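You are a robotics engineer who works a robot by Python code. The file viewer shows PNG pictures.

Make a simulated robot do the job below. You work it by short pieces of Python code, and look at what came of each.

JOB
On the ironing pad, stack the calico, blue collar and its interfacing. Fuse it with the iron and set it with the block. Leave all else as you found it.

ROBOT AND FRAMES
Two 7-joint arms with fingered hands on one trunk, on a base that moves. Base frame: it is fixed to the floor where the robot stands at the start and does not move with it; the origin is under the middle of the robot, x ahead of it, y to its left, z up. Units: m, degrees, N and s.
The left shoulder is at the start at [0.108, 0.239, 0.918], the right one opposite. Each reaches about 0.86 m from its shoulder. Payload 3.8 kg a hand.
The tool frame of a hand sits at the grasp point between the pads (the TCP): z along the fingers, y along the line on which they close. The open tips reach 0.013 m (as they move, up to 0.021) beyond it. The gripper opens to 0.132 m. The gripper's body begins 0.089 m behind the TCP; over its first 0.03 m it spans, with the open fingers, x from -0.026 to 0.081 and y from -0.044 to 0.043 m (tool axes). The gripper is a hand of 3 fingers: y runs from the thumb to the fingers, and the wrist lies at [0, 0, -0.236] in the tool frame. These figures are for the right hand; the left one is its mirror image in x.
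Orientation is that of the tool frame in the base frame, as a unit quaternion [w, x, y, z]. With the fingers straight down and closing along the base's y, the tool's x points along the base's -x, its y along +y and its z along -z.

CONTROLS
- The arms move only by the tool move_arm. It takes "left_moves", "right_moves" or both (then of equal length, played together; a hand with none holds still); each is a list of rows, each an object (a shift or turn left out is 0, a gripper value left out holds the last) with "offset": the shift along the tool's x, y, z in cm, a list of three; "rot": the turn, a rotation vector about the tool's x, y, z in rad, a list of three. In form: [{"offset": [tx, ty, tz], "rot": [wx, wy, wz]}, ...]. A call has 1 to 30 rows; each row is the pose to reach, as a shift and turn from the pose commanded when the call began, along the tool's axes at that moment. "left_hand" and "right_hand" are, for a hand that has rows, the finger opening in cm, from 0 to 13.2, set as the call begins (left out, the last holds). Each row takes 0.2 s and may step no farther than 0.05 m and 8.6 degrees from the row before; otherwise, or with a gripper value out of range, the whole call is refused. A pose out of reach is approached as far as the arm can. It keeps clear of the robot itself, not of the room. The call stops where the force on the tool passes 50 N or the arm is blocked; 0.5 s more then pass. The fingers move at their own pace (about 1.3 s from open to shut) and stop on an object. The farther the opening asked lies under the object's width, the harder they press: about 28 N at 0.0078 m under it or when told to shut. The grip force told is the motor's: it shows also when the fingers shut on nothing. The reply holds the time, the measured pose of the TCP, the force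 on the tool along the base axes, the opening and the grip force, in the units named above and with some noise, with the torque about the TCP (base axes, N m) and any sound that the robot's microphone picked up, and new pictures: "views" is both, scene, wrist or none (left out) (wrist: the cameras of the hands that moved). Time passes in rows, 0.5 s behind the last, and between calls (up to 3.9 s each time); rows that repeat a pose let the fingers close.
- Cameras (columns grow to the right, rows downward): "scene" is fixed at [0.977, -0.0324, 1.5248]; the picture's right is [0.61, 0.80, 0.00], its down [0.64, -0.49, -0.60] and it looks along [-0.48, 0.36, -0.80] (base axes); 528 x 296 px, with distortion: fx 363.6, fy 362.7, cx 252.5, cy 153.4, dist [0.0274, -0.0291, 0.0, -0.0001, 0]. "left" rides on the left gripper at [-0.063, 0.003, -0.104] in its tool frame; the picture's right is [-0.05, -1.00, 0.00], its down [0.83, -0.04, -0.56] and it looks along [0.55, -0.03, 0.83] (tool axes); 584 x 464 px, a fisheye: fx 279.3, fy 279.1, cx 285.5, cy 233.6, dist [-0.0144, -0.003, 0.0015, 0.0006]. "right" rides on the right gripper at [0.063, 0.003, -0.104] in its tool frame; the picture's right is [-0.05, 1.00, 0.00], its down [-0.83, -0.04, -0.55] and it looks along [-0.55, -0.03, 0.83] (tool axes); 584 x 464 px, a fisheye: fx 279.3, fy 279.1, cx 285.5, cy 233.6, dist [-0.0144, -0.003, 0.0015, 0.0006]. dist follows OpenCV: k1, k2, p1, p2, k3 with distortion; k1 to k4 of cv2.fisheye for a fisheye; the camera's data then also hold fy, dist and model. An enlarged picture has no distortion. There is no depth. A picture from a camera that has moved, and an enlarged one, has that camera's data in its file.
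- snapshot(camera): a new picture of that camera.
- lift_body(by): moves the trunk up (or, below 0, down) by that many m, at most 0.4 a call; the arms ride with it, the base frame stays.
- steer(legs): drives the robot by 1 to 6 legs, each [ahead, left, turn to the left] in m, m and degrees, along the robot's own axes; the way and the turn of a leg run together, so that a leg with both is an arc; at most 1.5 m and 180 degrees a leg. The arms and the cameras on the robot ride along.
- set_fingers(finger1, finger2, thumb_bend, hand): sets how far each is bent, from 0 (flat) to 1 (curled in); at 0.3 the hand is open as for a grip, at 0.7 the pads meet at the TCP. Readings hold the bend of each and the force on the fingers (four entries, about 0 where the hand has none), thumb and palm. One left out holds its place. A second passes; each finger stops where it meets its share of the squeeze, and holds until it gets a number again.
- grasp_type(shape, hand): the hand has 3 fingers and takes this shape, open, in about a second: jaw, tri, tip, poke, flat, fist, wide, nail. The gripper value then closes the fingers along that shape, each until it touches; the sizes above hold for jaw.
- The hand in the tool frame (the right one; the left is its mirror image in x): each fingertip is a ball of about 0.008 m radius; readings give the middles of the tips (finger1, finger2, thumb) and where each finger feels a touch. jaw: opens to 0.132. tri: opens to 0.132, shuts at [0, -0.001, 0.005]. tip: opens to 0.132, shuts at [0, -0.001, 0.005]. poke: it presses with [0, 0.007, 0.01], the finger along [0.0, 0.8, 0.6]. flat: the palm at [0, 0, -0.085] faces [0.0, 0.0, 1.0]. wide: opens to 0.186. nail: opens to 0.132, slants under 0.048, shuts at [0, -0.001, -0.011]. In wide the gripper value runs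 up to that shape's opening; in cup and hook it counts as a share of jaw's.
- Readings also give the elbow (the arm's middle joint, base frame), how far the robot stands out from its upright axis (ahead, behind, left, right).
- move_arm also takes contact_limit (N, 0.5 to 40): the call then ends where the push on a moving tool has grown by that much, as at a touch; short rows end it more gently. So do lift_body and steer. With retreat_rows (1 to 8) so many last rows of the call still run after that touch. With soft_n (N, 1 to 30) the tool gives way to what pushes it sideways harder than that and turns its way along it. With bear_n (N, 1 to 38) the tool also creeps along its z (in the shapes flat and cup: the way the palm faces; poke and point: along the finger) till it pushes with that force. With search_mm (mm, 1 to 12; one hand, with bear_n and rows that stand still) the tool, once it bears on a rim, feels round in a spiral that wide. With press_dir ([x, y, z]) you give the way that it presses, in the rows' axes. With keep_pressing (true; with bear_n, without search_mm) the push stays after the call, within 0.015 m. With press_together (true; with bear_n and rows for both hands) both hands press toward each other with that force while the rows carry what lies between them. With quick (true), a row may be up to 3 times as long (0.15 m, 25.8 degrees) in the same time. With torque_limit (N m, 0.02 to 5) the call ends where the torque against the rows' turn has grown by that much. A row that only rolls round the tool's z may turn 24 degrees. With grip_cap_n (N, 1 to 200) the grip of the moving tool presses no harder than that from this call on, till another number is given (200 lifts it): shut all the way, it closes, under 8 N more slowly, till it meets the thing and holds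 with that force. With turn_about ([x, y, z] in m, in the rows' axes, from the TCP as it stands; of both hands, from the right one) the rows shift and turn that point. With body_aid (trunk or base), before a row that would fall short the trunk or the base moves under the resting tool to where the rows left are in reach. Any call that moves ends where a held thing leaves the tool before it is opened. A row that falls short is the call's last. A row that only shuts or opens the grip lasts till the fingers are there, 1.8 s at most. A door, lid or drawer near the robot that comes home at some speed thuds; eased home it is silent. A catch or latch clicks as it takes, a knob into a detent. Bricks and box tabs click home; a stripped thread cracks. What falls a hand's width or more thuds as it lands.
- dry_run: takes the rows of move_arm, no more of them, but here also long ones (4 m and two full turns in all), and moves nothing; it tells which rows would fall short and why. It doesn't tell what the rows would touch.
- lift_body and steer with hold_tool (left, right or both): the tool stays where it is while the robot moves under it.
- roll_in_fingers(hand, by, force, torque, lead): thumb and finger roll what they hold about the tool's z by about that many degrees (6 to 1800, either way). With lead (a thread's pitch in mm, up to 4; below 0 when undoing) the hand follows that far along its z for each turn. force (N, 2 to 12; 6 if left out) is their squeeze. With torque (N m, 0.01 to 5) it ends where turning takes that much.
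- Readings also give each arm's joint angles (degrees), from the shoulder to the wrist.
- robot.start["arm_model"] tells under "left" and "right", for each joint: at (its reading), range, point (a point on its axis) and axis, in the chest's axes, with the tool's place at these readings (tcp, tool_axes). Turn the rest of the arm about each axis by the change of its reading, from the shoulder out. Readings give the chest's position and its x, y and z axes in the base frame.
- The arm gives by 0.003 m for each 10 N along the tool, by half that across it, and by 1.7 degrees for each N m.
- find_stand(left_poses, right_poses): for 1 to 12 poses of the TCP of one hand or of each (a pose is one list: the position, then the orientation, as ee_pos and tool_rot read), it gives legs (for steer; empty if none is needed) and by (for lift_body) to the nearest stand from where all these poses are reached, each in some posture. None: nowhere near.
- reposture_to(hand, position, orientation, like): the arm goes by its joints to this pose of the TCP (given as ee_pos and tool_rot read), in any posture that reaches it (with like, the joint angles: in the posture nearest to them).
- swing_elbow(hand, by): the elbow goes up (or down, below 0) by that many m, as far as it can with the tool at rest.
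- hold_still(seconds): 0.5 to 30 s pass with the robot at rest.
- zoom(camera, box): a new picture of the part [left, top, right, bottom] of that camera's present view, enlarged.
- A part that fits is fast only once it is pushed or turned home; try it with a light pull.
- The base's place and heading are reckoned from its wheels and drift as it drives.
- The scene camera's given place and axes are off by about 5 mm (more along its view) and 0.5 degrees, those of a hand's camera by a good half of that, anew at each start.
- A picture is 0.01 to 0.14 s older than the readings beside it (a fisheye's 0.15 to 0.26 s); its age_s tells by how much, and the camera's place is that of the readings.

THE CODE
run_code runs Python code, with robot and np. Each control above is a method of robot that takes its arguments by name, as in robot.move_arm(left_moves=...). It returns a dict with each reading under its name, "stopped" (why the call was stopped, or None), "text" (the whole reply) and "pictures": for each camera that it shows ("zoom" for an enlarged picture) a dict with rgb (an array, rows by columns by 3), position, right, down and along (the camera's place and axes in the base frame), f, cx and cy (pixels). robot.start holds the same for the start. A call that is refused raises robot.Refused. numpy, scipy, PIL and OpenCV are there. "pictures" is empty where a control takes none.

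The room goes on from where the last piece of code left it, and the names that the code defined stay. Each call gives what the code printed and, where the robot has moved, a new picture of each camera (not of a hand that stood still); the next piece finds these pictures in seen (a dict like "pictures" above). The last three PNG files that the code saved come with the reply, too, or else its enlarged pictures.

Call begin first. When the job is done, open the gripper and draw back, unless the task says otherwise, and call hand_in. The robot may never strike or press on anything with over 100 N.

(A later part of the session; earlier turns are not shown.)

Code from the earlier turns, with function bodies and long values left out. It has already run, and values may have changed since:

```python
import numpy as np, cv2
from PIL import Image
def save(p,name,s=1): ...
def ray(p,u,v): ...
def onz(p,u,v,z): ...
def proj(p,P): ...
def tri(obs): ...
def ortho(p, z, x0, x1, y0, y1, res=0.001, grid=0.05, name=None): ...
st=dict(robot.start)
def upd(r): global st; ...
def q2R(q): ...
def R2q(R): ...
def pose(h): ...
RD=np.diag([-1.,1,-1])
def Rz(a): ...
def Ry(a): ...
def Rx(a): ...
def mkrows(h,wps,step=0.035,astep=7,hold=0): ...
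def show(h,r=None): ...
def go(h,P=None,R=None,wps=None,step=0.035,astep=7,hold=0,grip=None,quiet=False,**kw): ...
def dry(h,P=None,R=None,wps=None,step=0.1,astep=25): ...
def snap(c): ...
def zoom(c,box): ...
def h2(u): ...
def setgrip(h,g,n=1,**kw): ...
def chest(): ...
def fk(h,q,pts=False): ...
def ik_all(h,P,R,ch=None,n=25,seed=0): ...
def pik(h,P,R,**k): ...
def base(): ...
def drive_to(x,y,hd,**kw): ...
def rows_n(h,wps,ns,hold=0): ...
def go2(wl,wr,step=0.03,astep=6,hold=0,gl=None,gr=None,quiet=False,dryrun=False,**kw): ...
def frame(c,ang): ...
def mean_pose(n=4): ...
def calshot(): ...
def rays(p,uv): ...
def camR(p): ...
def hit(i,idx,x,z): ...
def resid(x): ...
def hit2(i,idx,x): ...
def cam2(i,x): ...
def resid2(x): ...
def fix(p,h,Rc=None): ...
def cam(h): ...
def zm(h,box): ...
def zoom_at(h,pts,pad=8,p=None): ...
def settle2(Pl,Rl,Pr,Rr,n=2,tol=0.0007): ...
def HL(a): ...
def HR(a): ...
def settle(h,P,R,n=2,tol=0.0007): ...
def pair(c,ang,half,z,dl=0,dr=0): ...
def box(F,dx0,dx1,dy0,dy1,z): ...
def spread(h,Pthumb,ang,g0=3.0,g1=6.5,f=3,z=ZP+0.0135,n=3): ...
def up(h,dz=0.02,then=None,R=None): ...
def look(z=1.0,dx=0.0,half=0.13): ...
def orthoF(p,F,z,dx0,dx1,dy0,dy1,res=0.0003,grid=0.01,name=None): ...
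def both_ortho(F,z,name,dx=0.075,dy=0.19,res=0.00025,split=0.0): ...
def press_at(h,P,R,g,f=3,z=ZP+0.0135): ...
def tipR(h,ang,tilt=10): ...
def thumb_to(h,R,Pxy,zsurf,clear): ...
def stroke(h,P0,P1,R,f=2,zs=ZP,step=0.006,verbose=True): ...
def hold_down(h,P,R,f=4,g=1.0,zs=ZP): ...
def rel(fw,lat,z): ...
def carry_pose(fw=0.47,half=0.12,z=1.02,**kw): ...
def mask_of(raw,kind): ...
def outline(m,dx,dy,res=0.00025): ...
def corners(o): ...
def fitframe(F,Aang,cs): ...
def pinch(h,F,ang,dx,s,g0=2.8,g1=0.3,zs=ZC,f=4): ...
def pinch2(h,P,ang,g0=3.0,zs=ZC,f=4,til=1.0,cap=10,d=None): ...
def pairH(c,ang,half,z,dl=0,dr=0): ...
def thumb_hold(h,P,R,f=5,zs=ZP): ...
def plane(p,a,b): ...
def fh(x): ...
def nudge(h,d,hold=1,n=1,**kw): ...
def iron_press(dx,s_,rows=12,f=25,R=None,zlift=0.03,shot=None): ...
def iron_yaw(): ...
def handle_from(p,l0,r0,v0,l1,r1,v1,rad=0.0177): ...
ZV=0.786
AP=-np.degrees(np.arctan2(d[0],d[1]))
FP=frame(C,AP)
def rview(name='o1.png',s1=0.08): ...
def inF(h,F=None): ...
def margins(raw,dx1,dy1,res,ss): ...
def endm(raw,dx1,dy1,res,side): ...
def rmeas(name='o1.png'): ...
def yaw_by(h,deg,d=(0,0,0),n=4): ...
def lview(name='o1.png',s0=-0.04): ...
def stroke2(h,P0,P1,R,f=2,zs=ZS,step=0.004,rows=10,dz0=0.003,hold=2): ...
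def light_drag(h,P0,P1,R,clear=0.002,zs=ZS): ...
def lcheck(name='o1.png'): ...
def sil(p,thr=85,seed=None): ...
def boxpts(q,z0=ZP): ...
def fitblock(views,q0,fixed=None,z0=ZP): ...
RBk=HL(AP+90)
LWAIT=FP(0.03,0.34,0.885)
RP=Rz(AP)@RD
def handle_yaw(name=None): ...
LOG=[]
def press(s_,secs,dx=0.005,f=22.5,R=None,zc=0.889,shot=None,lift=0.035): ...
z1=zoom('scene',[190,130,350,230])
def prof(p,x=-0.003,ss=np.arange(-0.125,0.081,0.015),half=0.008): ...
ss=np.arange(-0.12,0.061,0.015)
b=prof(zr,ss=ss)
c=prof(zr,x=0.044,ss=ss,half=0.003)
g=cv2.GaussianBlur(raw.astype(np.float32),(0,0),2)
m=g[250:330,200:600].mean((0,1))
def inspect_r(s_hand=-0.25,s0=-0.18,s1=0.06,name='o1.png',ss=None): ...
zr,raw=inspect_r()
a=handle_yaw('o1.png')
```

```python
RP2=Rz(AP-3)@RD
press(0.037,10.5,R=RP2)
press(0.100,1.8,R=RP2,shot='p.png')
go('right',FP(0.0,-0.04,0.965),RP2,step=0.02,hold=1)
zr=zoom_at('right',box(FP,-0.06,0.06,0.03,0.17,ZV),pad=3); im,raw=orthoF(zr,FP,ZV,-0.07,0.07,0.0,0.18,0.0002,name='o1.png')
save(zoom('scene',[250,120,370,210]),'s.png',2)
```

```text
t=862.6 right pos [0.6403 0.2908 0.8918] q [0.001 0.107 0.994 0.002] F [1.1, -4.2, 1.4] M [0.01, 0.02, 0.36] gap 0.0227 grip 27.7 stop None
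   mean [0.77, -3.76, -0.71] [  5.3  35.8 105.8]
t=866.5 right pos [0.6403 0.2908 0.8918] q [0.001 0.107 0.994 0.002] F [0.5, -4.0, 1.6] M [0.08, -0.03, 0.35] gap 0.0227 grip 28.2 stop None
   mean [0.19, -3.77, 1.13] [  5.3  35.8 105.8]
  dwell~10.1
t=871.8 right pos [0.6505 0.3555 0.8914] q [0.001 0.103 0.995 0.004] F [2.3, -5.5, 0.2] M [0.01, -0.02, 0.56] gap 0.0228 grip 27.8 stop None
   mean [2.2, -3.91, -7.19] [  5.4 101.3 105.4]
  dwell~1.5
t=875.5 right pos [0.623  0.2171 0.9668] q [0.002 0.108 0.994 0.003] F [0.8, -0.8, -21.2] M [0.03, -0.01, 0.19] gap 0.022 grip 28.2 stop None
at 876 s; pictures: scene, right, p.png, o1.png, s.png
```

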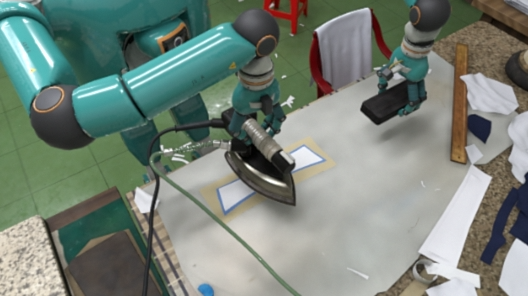

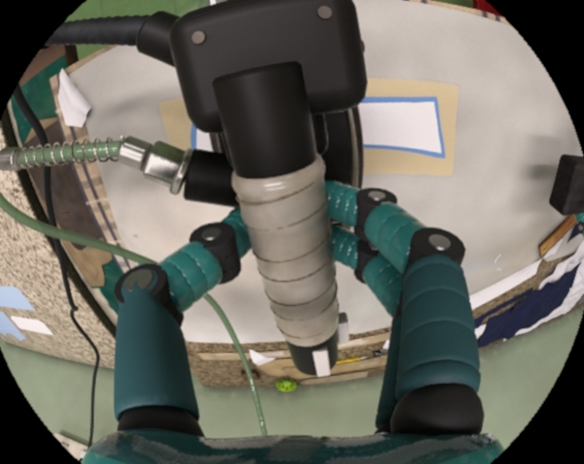

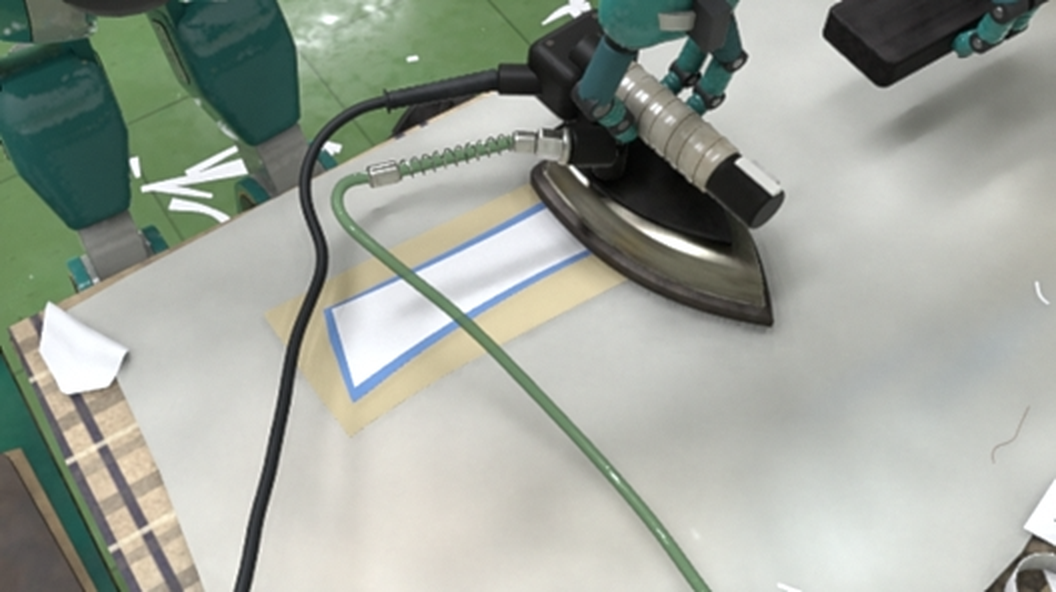

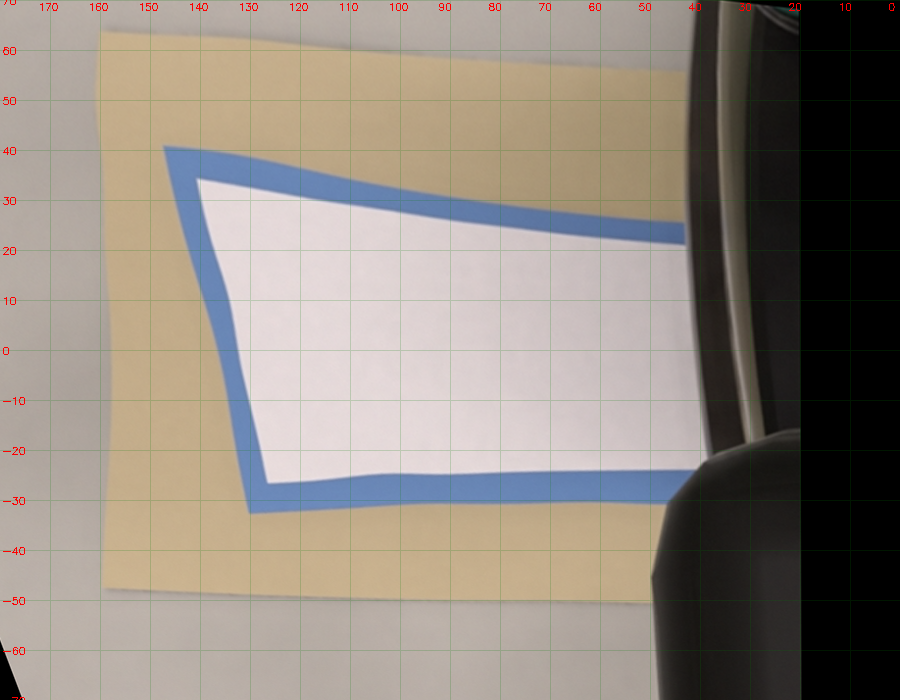

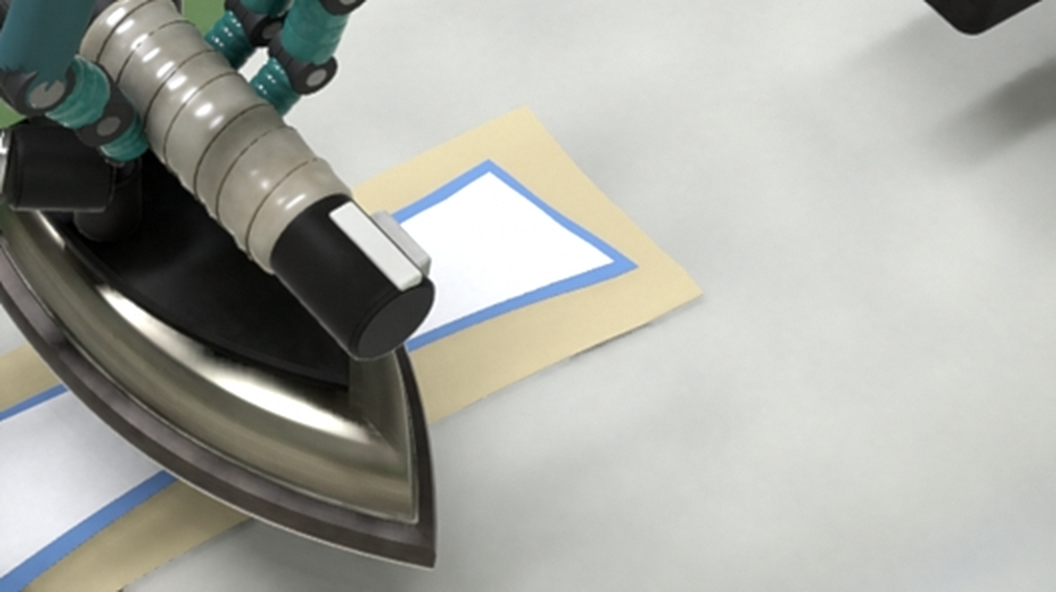

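```python
def set_block(s_,dx,secs,f=18,shot=None,lift=0.035):
    go('left',FP(dx,s_,0.812),RBk,step=0.012,hold=1,quiet=True); t0=st['clock']
    r=upd(robot.move_arm(left_moves=[{}]*22,bear_n=f)); show('left',r)
    if shot: save(zoom('scene',[170,90,400,260]),shot,2)
    rem=secs-(st['clock']-t0)
    if rem>0.5: r=upd(robot.hold_still(seconds=float(rem))); show('left',r)
    print('   mean',st['left_mean force'],inF('left'),st['left_finger forces'],st.get('left_touch'))
    t1=st['clock']; nudge('left',[0,0,lift],n=5); LOG.append(('block',s_,round(t0,1),round(t1,1)))
press(0.101,11.5,R=RP2)
go2([(FP(0.005,0.064,0.84),RBk)],[(FP(0.0,-0.21,0.962),RP2)],step=0.032,hold=1)
set_block(0.064,0.005,15,shot='p.png')
go('left',LWAIT,RBk,step=0.03,hold=1,quiet=True)
print(LOG)
zr,raw=inspect_r(s0=-0.18,s1=0.18)
save(zoom('scene',[190,120,360,230]),'s.png',2)
```

```text
t=886.4 right pos [0.6516 0.3555 0.8914] q [0.003 0.101 0.995 0.003] F [1.3, -4.6, -0.9] M [0.02, -0.01, 0.45] gap 0.0229 grip 28.0 stop None
   mean [1.51, -4.52, -0.93] [  6.5 101.5 105.4]
t=891.5 right pos [0.6516 0.3555 0.8914] q [0.003 0.101 0.995 0.003] F [1.8, -4.7, -0.1] M [0.03, 0.01, 0.46] gap 0.0229 grip 27.8 stop None
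   mean [1.71, -4.56, -0.28] [  6.5 101.5 105.4]
  dwell~11.4
t=896.0 left pos [0.6451 0.3175 0.8401] q [0.002 0.759 0.651 0.003] F [-0.4, 0.1, -2.4] M [-0.01, 0.03, 0.04] gap 0.0591 grip 27.7 stop None
t=896.0 right pos [0.5937 0.0499 0.9604] q [-0.001  0.111  0.994  0.003] F [1.3, -0.4, -21.7] M [0.04, 0.02, 0.06] gap 0.0216 grip 27.6 stop None
t=901.6 left pos [0.646  0.3167 0.8033] q [0.007 0.758 0.652 0.005] F [0.7, 2.4, 14.6] M [0.01, 0.04, 0.05] gap 0.0589 grip 27.5 stop None
t=912.0 left pos [0.6459 0.3167 0.8033] q [0.007 0.758 0.652 0.005] F [0.7, 1.7, 12.9] M [0.02, 0.08, 0.06] gap 0.0589 grip 28.0 stop None
   mean [1.02, 2.44, 13.97] [ 6.8 62.3 17.3] [15.6, 15.0, 0.0, 0.0, 30.2, 0.0] [[-0.0118, 0.0319, 0.0047], [0.0106, 0.0316, 0.0041], [0.0002, -0.0345, 0.004]]
[('iron', -0.1, 807.2, 813.0), ('iron', -0.1, 821.4, 831.7), ('iron', -0.03, 840.7, 850.9), ('iron', 0.037, 856.4, 866.5), ('iron', 0.1, 870.3, 871.8), ('iron', 0.101, 880.1, 891.5), ('block', 0.064, 897.0, 912.0)]
-120 [241.4 230.5 229.6] 0.9512 [209.1 185.2 149.6] 0.7155 1.245
-105 [242.6 231.8 230.6] 0.9509 [211.  186.6 150.6] 0.7137 1.242
-90 [243.7 232.9 231.6] 0.9504 [212.3 188.3 152.1] 0.7163 1.237
-75 [244.3 233.4 232. ] 0.9495 [214.4 190.2 153.9] 0.7176 1.227
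-60 [244.6 234.  232.4] 0.9499 [215.5 191.4 154.6] 0.7175 1.222
-45 [245.2 234.9 233.1] 0.9505 [216.2 192.1 155.6] 0.72 1.223
-30 [245.8 235.4 233.8] 0.9509 [216.4 192.5 155.6] 0.7191 1.223
-15 [246.3 235.6 233.9] 0.9495 [216.9 193.6 156.5] 0.7215 1.217
0 [246.2 235.7 234. ] 0.9503 [216.5 192.5 155.4] 0.7178 1.224
15 [246.  235.5 233.7] 0.95 [216.2 192.3 155.2] 0.718 1.225
30 [245.7 235.4 233.5] 0.9503 [216.  192.  155.1] 0.7183 1.226
45 [245.5 235.1 233.4] 0.9508 [215.  191.  154.6] 0.719 1.231
60 [245.5 235.1 233.4] 0.9509 [214.5 190.5 154. ] 0.7181 1.234
75 [245.3 234.8 233.1] 0.9502 [213.6 189.9 153.5] 0.7184 1.236
90 [245.  234.6 232.8] 0.9502 [213.5 189.8 153.3] 0.7178 1.236
105 [244.8 234.5 232.9] 0.9514 [213.7 189.8 153.4] 0.7177 1.236
120 [244.6 233.9 232.3] 0.9495 [213.7 189.7 153.3] 0.7175 1.233
at 918 s; pictures: scene, right, p.png, o1.png, s.png
```

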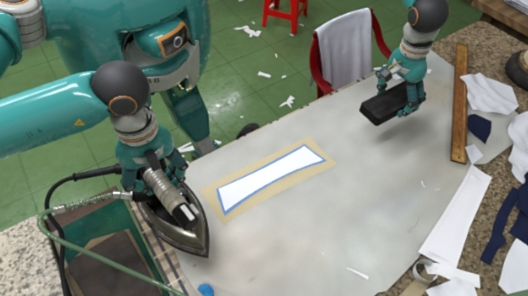

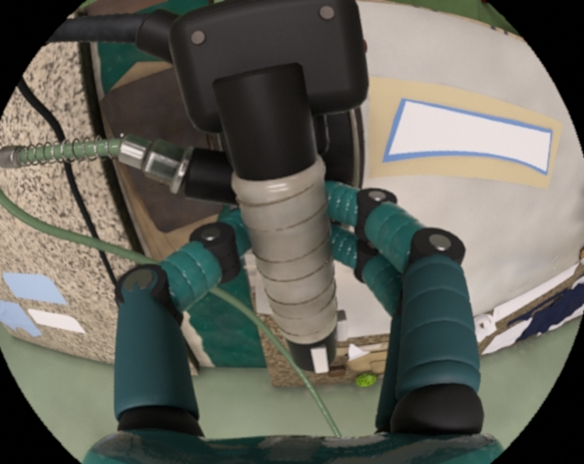

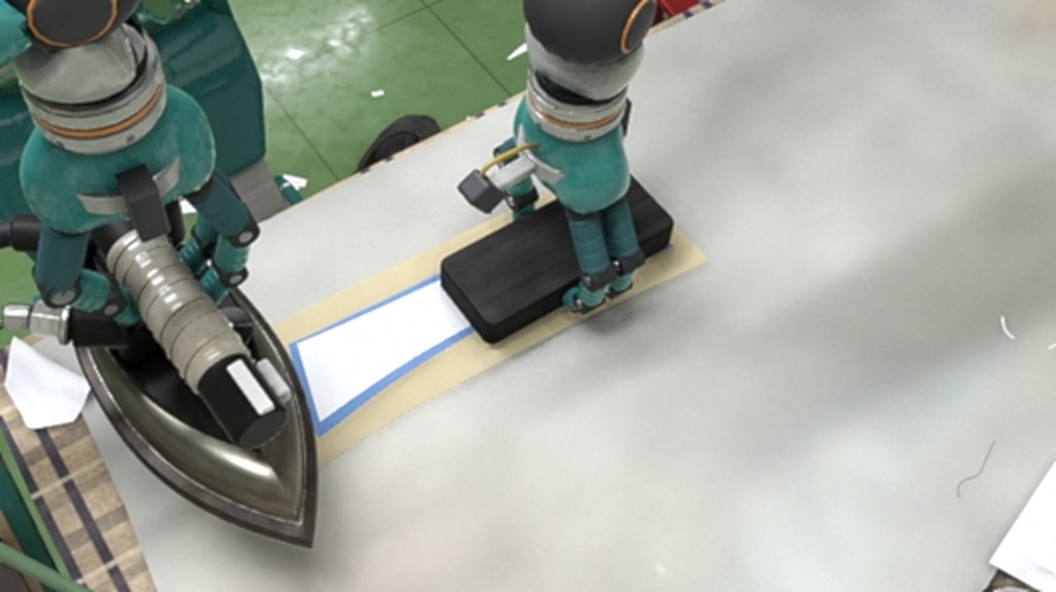

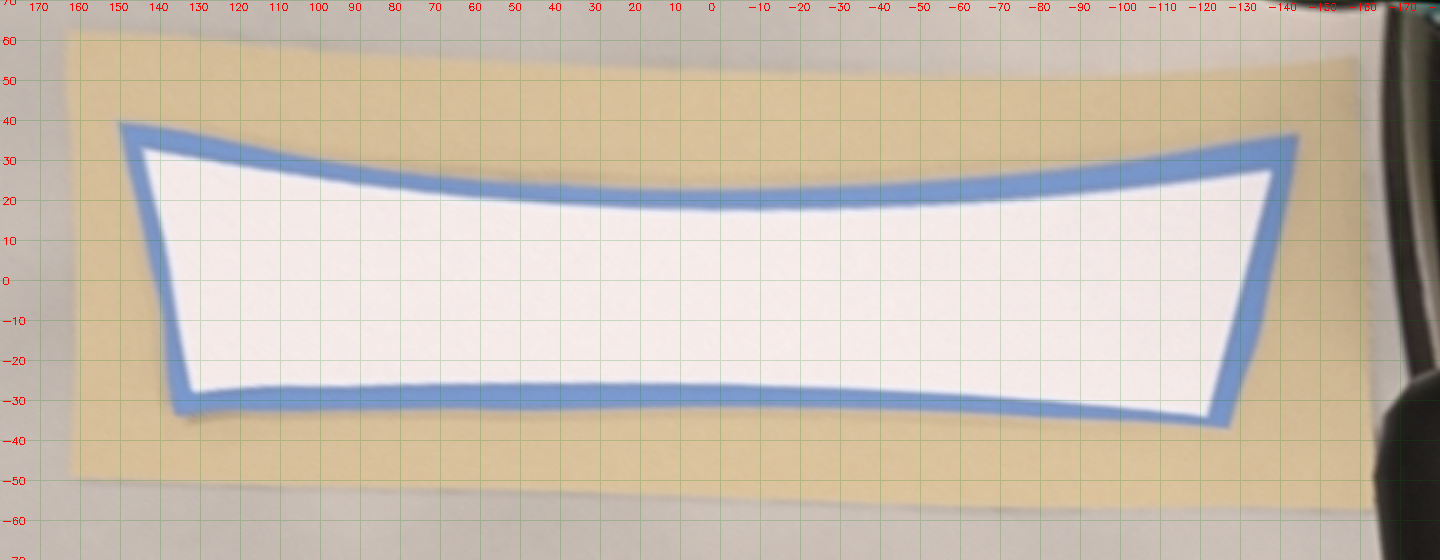

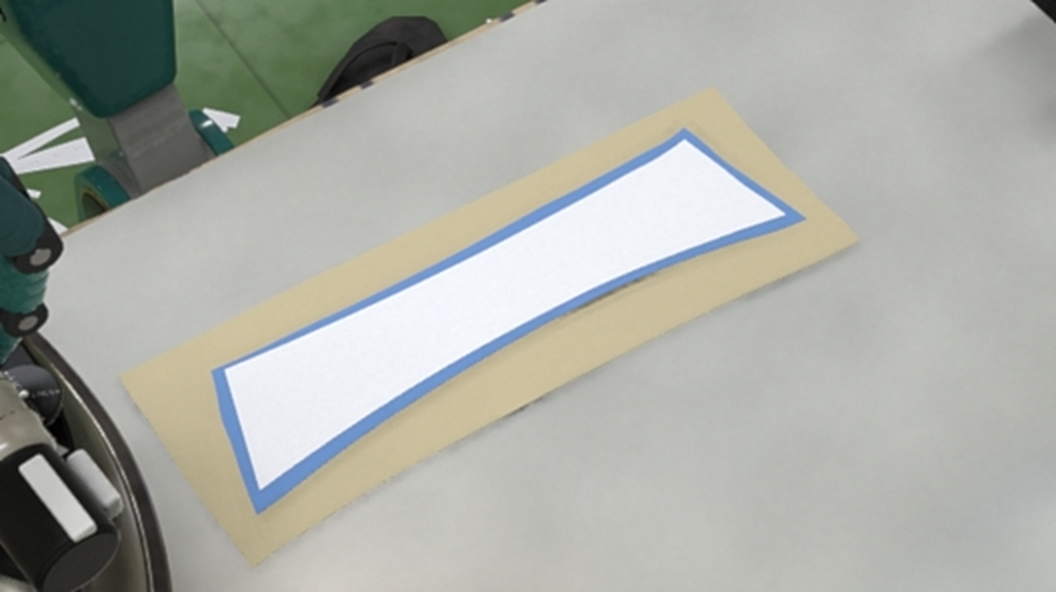

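```python
save(zoom('scene',[255,135,345,190]),'s.png',2)
save(zoom('scene',[205,165,295,225]),'s2.png',2)
zr=zoom_at('right',box(FP,-0.05,0.05,0.0,0.16,ZV),pad=3); save(zr,'r.png',2)
```

```text
at 918 s; pictures: s.png, s2.png, r.png
```

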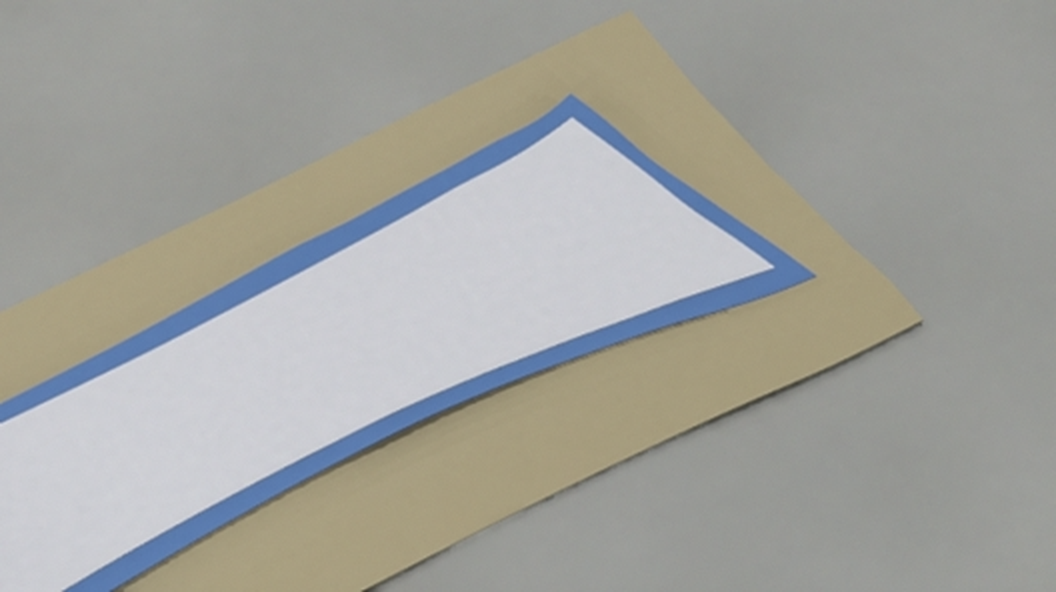

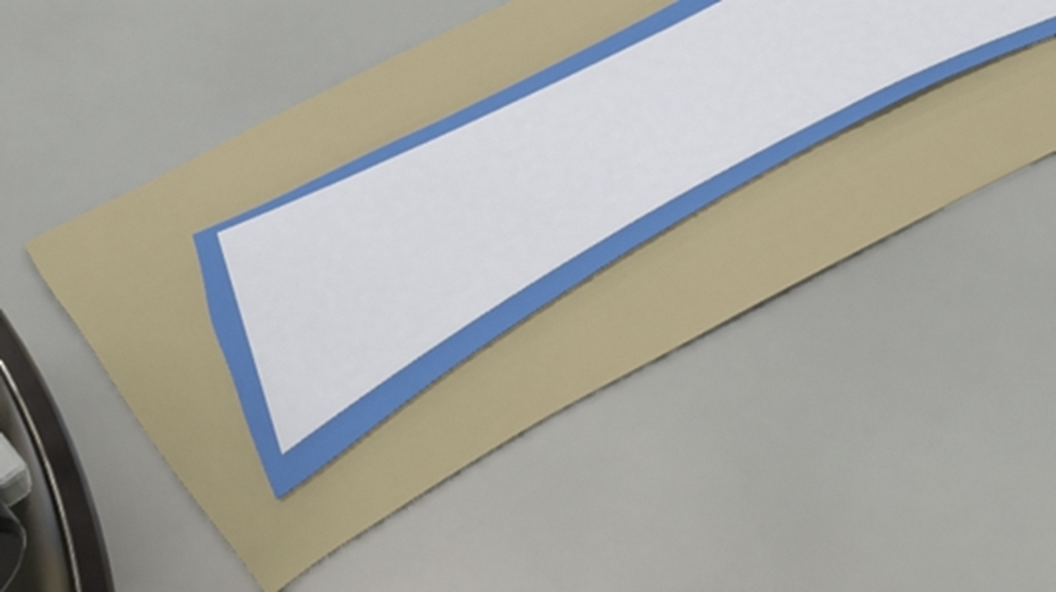

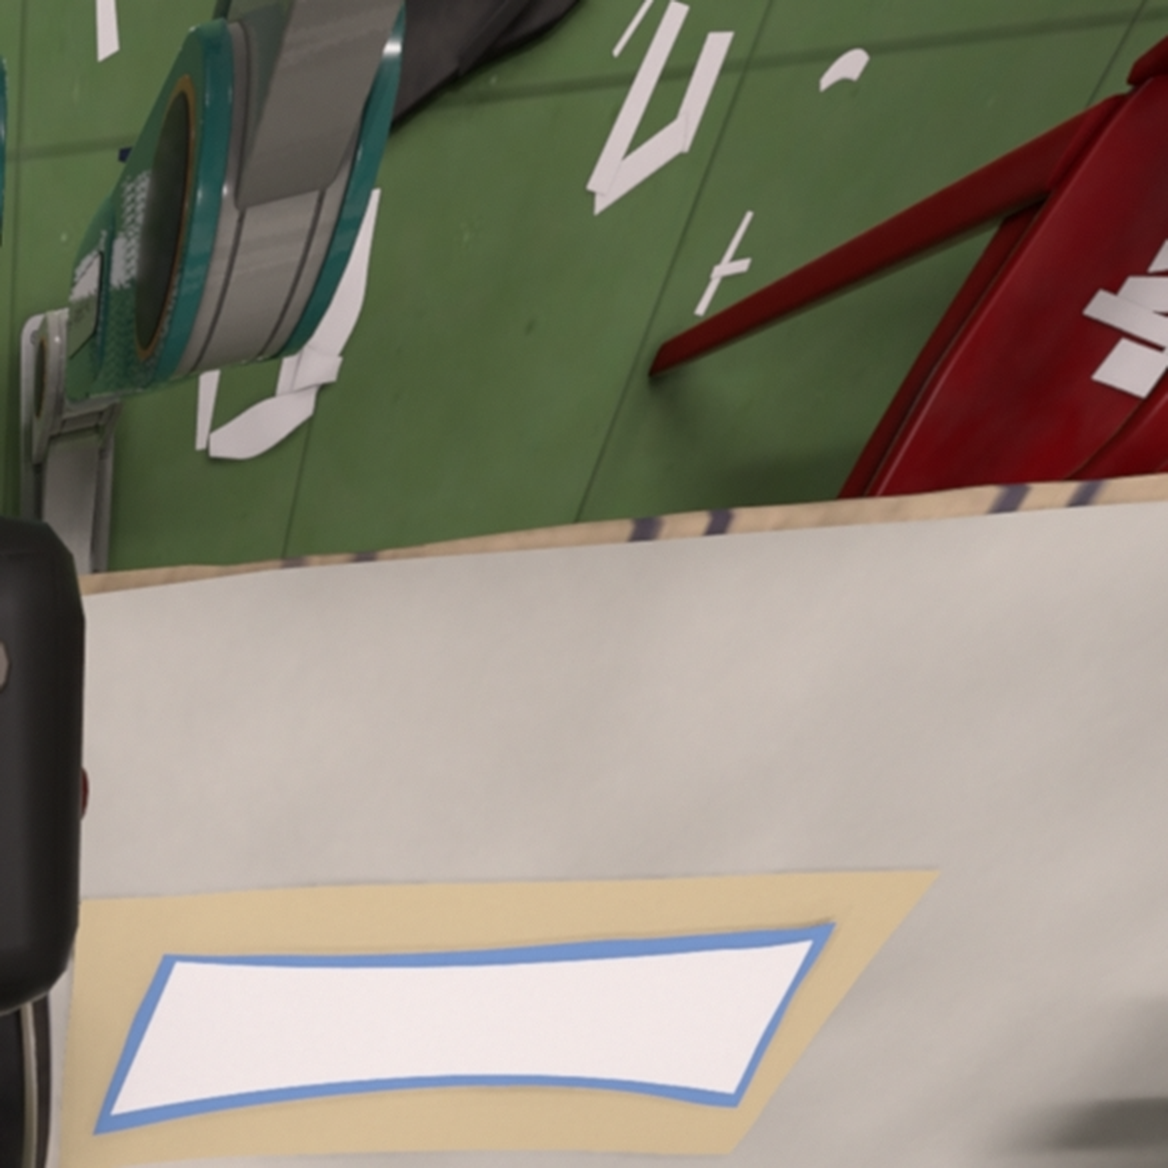

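```python
RP3=Rz(AP-6)@RD
press(0.0,5.0,R=RP3)
go2([(FP(0.0,0.0,0.84),RBk)],[(FP(0.0,-0.27,0.965),RP3)],step=0.034,hold=1,quiet=True)
set_block(0.0,-0.001,14,shot='p.png')
go('left',FP(0.02,0.22,0.875),RBk,step=0.03,hold=1,quiet=True)
zr,raw=inspect_r(s0=-0.18,s1=0.18,ss=np.arange(-0.12,0.121,0.03))
save(zoom('scene',[190,120,360,230]),'s.png',2); print(LOG[-2:])
```

```text
t=928.1 right pos [0.6328 0.2564 0.8925] q [0.002 0.13  0.991 0.004] F [-0.5, -3.2, 0.9] M [0.02, -0.02, 0.24] gap 0.0221 grip 28.5 stop None
   mean [0.31, -2.82, -1.05] [  3.2   0.7 106.5]
  dwell~4.9
t=938.6 left pos [0.6259 0.255  0.8027] q [0.007 0.759 0.651 0.001] F [-5.0, 0.1, 14.3] M [0.02, 0.03, -0.01] gap 0.0594 grip 28.4 stop None
t=948.5 left pos [0.6258 0.255  0.8012] q [0.008 0.759 0.651 0.001] F [-2.8, 0.6, 10.3] M [0.0, 0.0, 0.03] gap 0.0594 grip 28.3 stop None
   mean [-3.48, 0.65, 10.19] [-3.5 -1.8 15.2] [13.8, 13.4, 0.1, 0.0, 30.4, 0.1] [[-0.0123, 0.0314, 0.0054], [0.0116, 0.0315, 0.004], [0.0004, -0.0353, 0.0043]]
-120 [244.6 233.7 233. ] 0.9527 [211.9 187.8 151.6] 0.7155 1.245
-90 [247.1 236.4 235.1] 0.9514 [215.9 191.6 155.1] 0.7183 1.234
-60 [248.2 237.2 235.8] 0.9497 [218.3 193.7 157. ] 0.7191 1.224
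-30 [249.3 238.6 237. ] 0.9505 [220.2 195.9 158.4] 0.7193 1.218
0 [249.7 239.1 237.5] 0.951 [220.  195.5 157.8] 0.7175 1.223
30 [249.1 238.4 236.8] 0.9504 [219.  194.7 157.6] 0.7195 1.224
60 [248.9 238.2 236.4] 0.9498 [218.  193.5 156.7] 0.7191 1.231
90 [248.4 237.7 236.1] 0.9503 [216.7 192.6 155.5] 0.7173 1.234
120 [247.3 236.5 235.2] 0.9511 [215.1 190.8 154.5] 0.7183 1.24
[('iron', 0.0, 923.2, 928.1), ('block', 0.0, 934.0, 948.5)]
at 954 s; pictures: scene, left, p.png, o1.png, s.png
```

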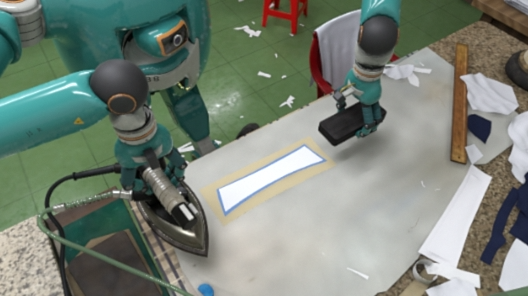

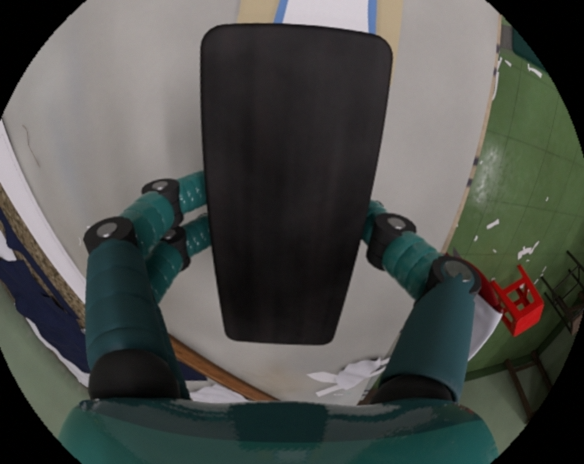

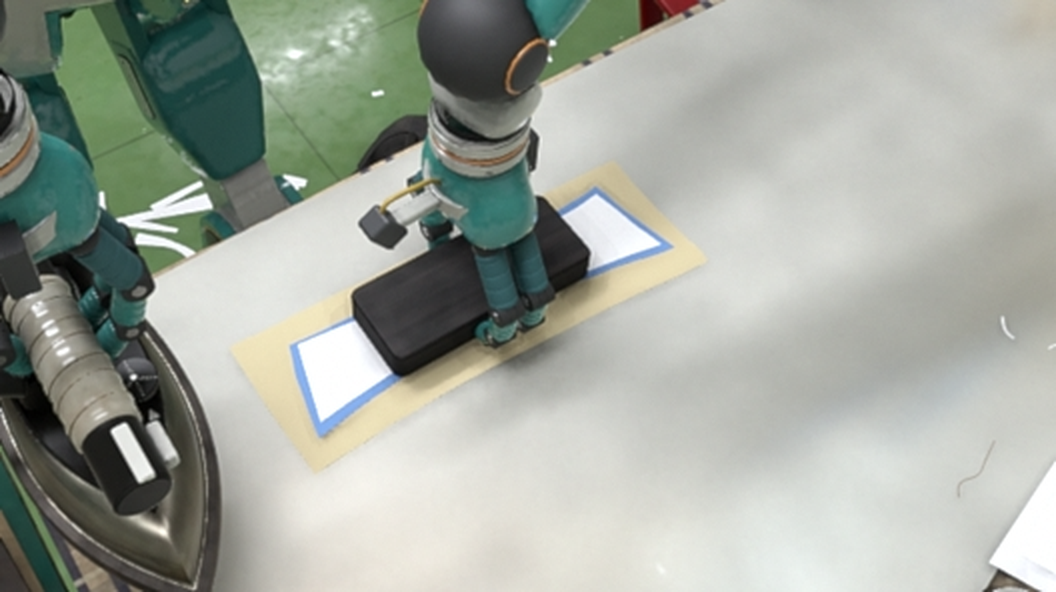

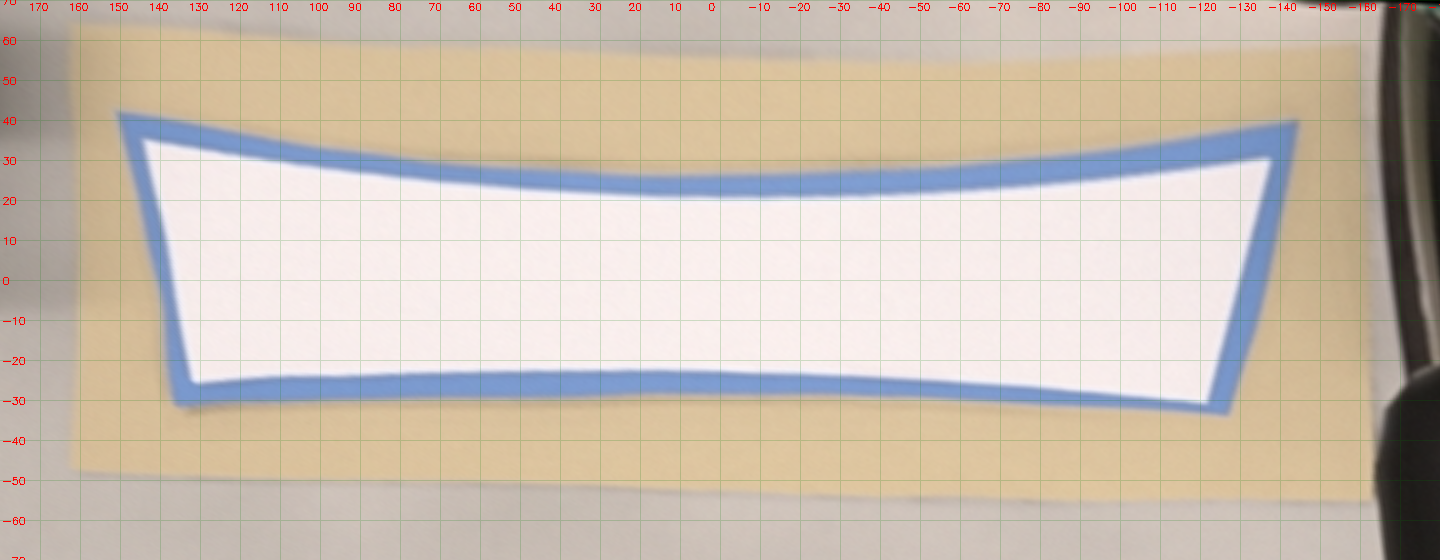

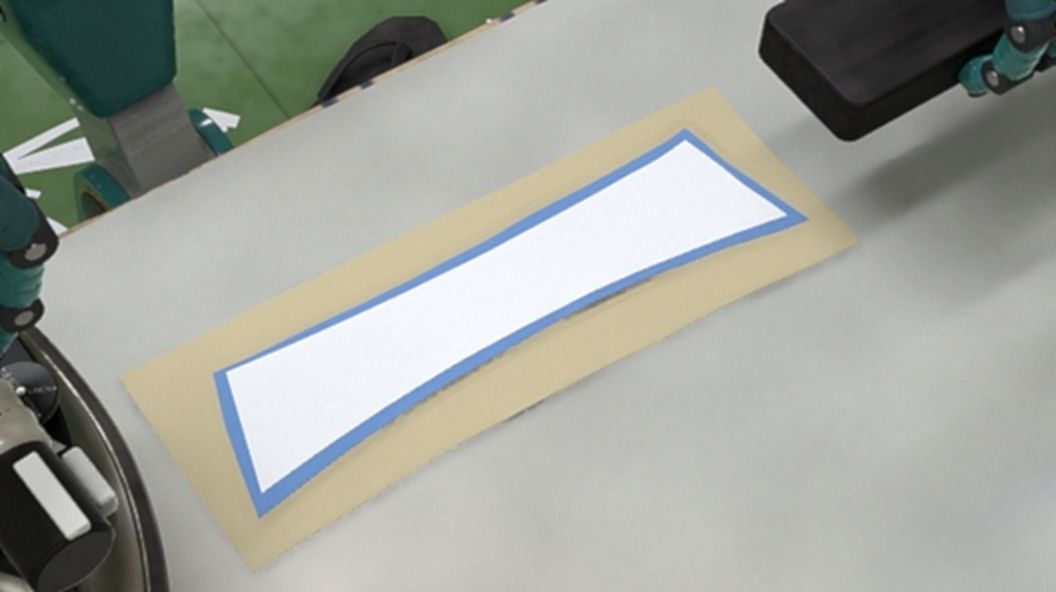

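```python
PR=FP(0.03,0.30,0)
go('left',PR+[0,0,0.83],RBk,hold=1,quiet=True)
go('left',PR+[0,0,0.808],RBk,step=0.008,hold=1,quiet=True)
r=upd(robot.move_arm(left_moves=[{}]*10,bear_n=3.5)); show('left',r); zc=pose('left')[0][2]
r=setgrip('left',7.5,n=4); show('left',r)
P,R=pose('left'); go('left',np.array([P[0],P[1],0.8045]),RBk,hold=2,quiet=True); show('left')
r=setgrip('left',5.0,n=6); show('left',r); print(st['left_fingertips'])
r=nudge('left',[0,0,0.06],n=6,hold=3); show('left',r)
```

```text
t=958.5 left pos [0.7042 0.5462 0.8001] q [0.007 0.761 0.648 0.005] F [-0.8, -0.2, -0.9] M [-0.01, -0.06, 0.03] gap 0.0593 grip 28.1 stop None
t=960.3 left pos [0.7044 0.5467 0.7984] q [0.005 0.761 0.648 0.003] F [0.3, -1.7, 0.9] M [0.02, -0.03, -0.02] gap 0.0739 grip 0.0 stop None
t=961.0 left pos [0.7062 0.5442 0.805 ] q [0.003 0.759 0.651 0.004] F [0.2, 0.1, -0.4] M [0.0, 0.01, -0.03] gap 0.0739 grip 0.1 stop None
t=962.8 left pos [0.7059 0.5444 0.8045] q [0.003 0.759 0.651 0.004] F [-0.5, 0.3, 0.2] M [0.0, -0.03, -0.01] gap 0.0597 grip 27.2 stop None
[[-0.0121, 0.0381, 0.0052], [0.0118, 0.0382, 0.0056], [-0.0004, -0.0384, 0.0042]]
t=964.7 left pos [0.7041 0.5459 0.8663] q [0.003 0.759 0.651 0.004] F [0.8, -0.4, -3.6] M [-0.01, 0.04, -0.01] gap 0.0597 grip 27.8 stop None
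at 965 s; pictures: scene, left
```

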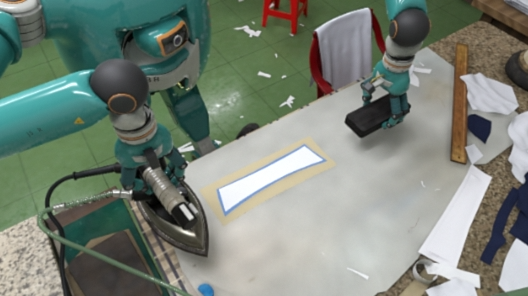

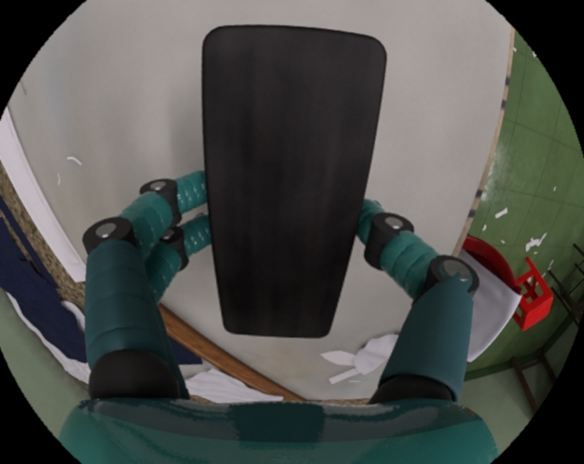

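```python
RP4=Rz(AP-9)@RD
go('left',FP(0.01,0.20,0.87),RBk,step=0.03,quiet=True)
press(-0.097,5.0,R=RP4,shot='p0.png')
go2([(FP(0.0,-0.062,0.84),RBk)],[(FP(0.0,-0.335,0.97),RP3)],step=0.036,hold=1,quiet=True)
set_block(-0.062,0.0,28,f=15,shot='p.png')
print(LOG[-2:]); show('right')
```

```text
t=974.9 right pos [0.6177 0.1574 0.8911] q [0.    0.157 0.988 0.001] F [1.4, -0.8, 1.9] M [0.11, -0.04, 0.17] gap 0.0219 grip 28.1 stop None
   mean [-0.9, -2.09, -0.37] [  3.6 -99.5 105.1]
  dwell~4.8
t=984.5 left pos [0.623  0.1937 0.8032] q [0.01  0.76  0.65  0.006] F [4.2, -0.3, 11.0] M [-0.01, -0.02, -0.01] gap 0.0595 grip 28.0 stop None
t=1008.4 left pos [0.6206 0.1924 0.8024] q [0.008 0.76  0.649 0.007] F [2.9, -1.3, 10.5] M [-0.02, -0.03, 0.04] gap 0.0595 grip 27.7 stop None
   mean [3.26, -0.46, 9.91] [  1.  -64.4  16.4] [15.6, 15.7, 0.0, 0.0, 28.1, 0.1] [[-0.0106, 0.0345, 0.0054], [0.0121, 0.0335, 0.0055], [-0.0006, -0.032, 0.003]]
[('iron', -0.097, 970.1, 974.9), ('block', -0.062, 979.9, 1008.4)]
t=1009.7 right pos [ 0.581  -0.0769  0.9681] q [-0.001  0.127  0.992 -0.001] F [0.0, 0.5, -21.9] M [0.05, 0.0, 0.06] gap 0.0215 grip 28.0 stop None
at 1010 s; pictures: scene, right, left, p0.png, p.png
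```

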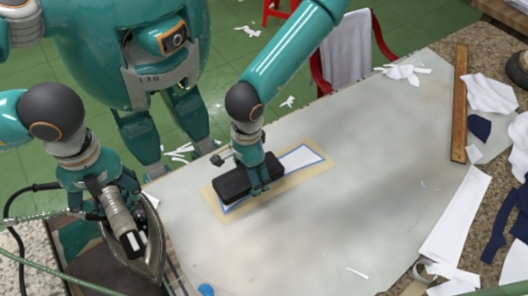

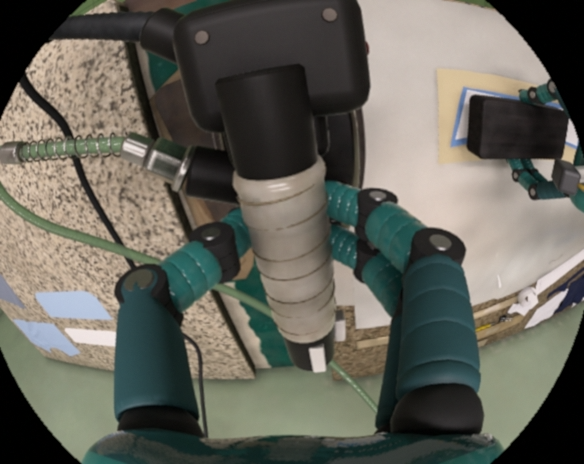

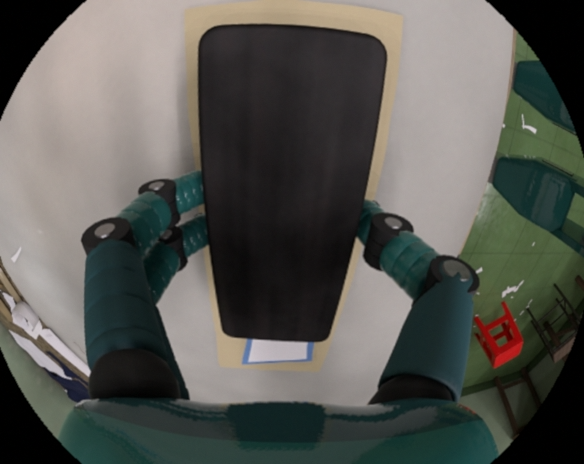

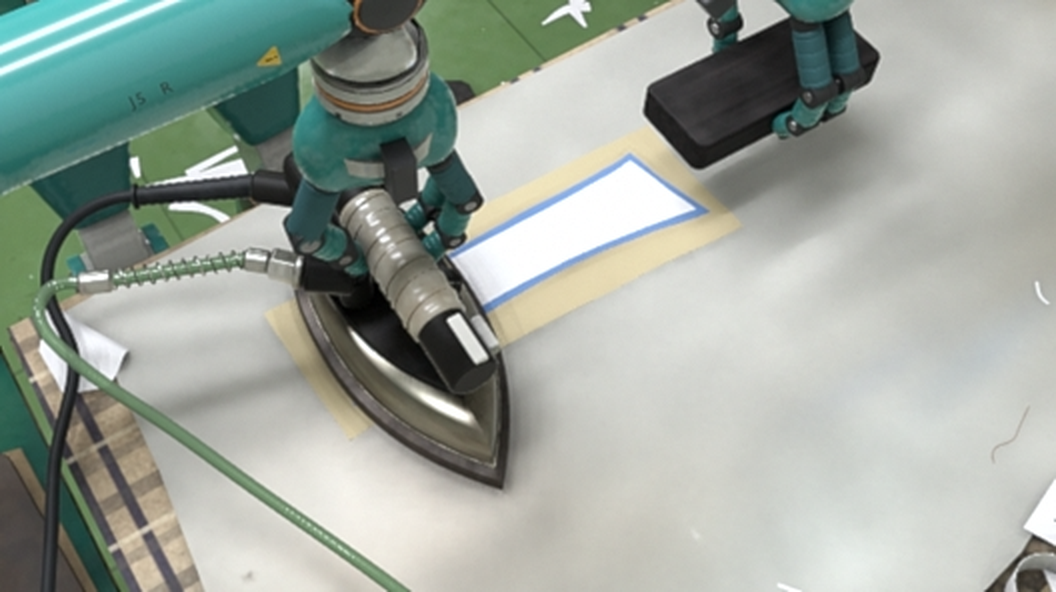

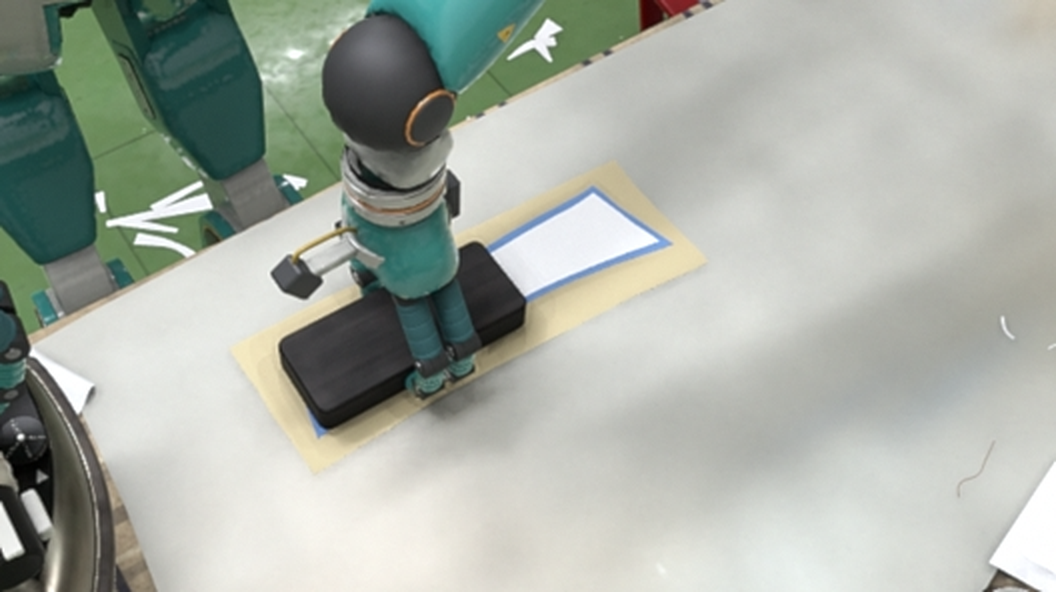

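```python
go('left',FP(0.005,0.064,0.84),RBk,step=0.03,hold=1,quiet=True)
set_block(0.064,0.005,20,f=14)
go('left',LWAIT,RBk,step=0.03,hold=1,quiet=True)
zr,raw=inspect_r(s0=-0.18,s1=0.18,ss=np.arange(-0.12,0.121,0.03))
save(zoom('scene',[255,135,345,190]),'s.png',2)
save(zoom('scene',[205,165,295,225]),'s2.png',2)
```

```text
t=1016.8 left pos [0.6463 0.3196 0.8026] q [0.007 0.76  0.649 0.004] F [-1.7, 0.9, 12.0] M [0.0, 0.04, 0.02] gap 0.0595 grip 27.2 stop None
t=1032.2 left pos [0.6463 0.3197 0.8026] q [0.007 0.76  0.649 0.004] F [-0.7, 1.7, 10.2] M [0.02, -0.01, 0.01] gap 0.0595 grip 28.1 stop None
   mean [-1.22, 1.23, 10.51] [ 6.8 65.3 16.6] [14.5, 14.4, 0.0, 0.1, 30.3, 0.0] [[-0.0106, 0.033, 0.005], [0.0117, 0.0333, 0.0048], [0.0, -0.0327, 0.0039]]
-120 [226.6 216.4 215.3] 0.9502 [195.7 173.3 139.8] 0.7146 1.249
-90 [228.6 218.7 217.1] 0.9498 [199.4 177.5 143.1] 0.7176 1.232
-60 [229.4 219.5 218. ] 0.9502 [202.6 180.3 145.6] 0.7188 1.217
-30 [230.4 220.7 219. ] 0.9505 [204.  182.1 146.9] 0.7198 1.212
0 [230.9 221.1 219.2] 0.9494 [203.8 181.3 146.7] 0.7197 1.22
30 [230.5 220.5 218.8] 0.9496 [202.9 180.6 145.5] 0.7174 1.221
60 [230.4 220.6 219. ] 0.9504 [201.9 179.2 144.8] 0.7171 1.231
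90 [230.2 220.4 218.8] 0.9501 [200.9 178.5 144.3] 0.7184 1.235
120 [229.5 219.7 218.1] 0.9504 [201.1 178.4 143.9] 0.7157 1.232
at 1039 s; pictures: scene, right, left, o1.png, s.png, s2.png
```

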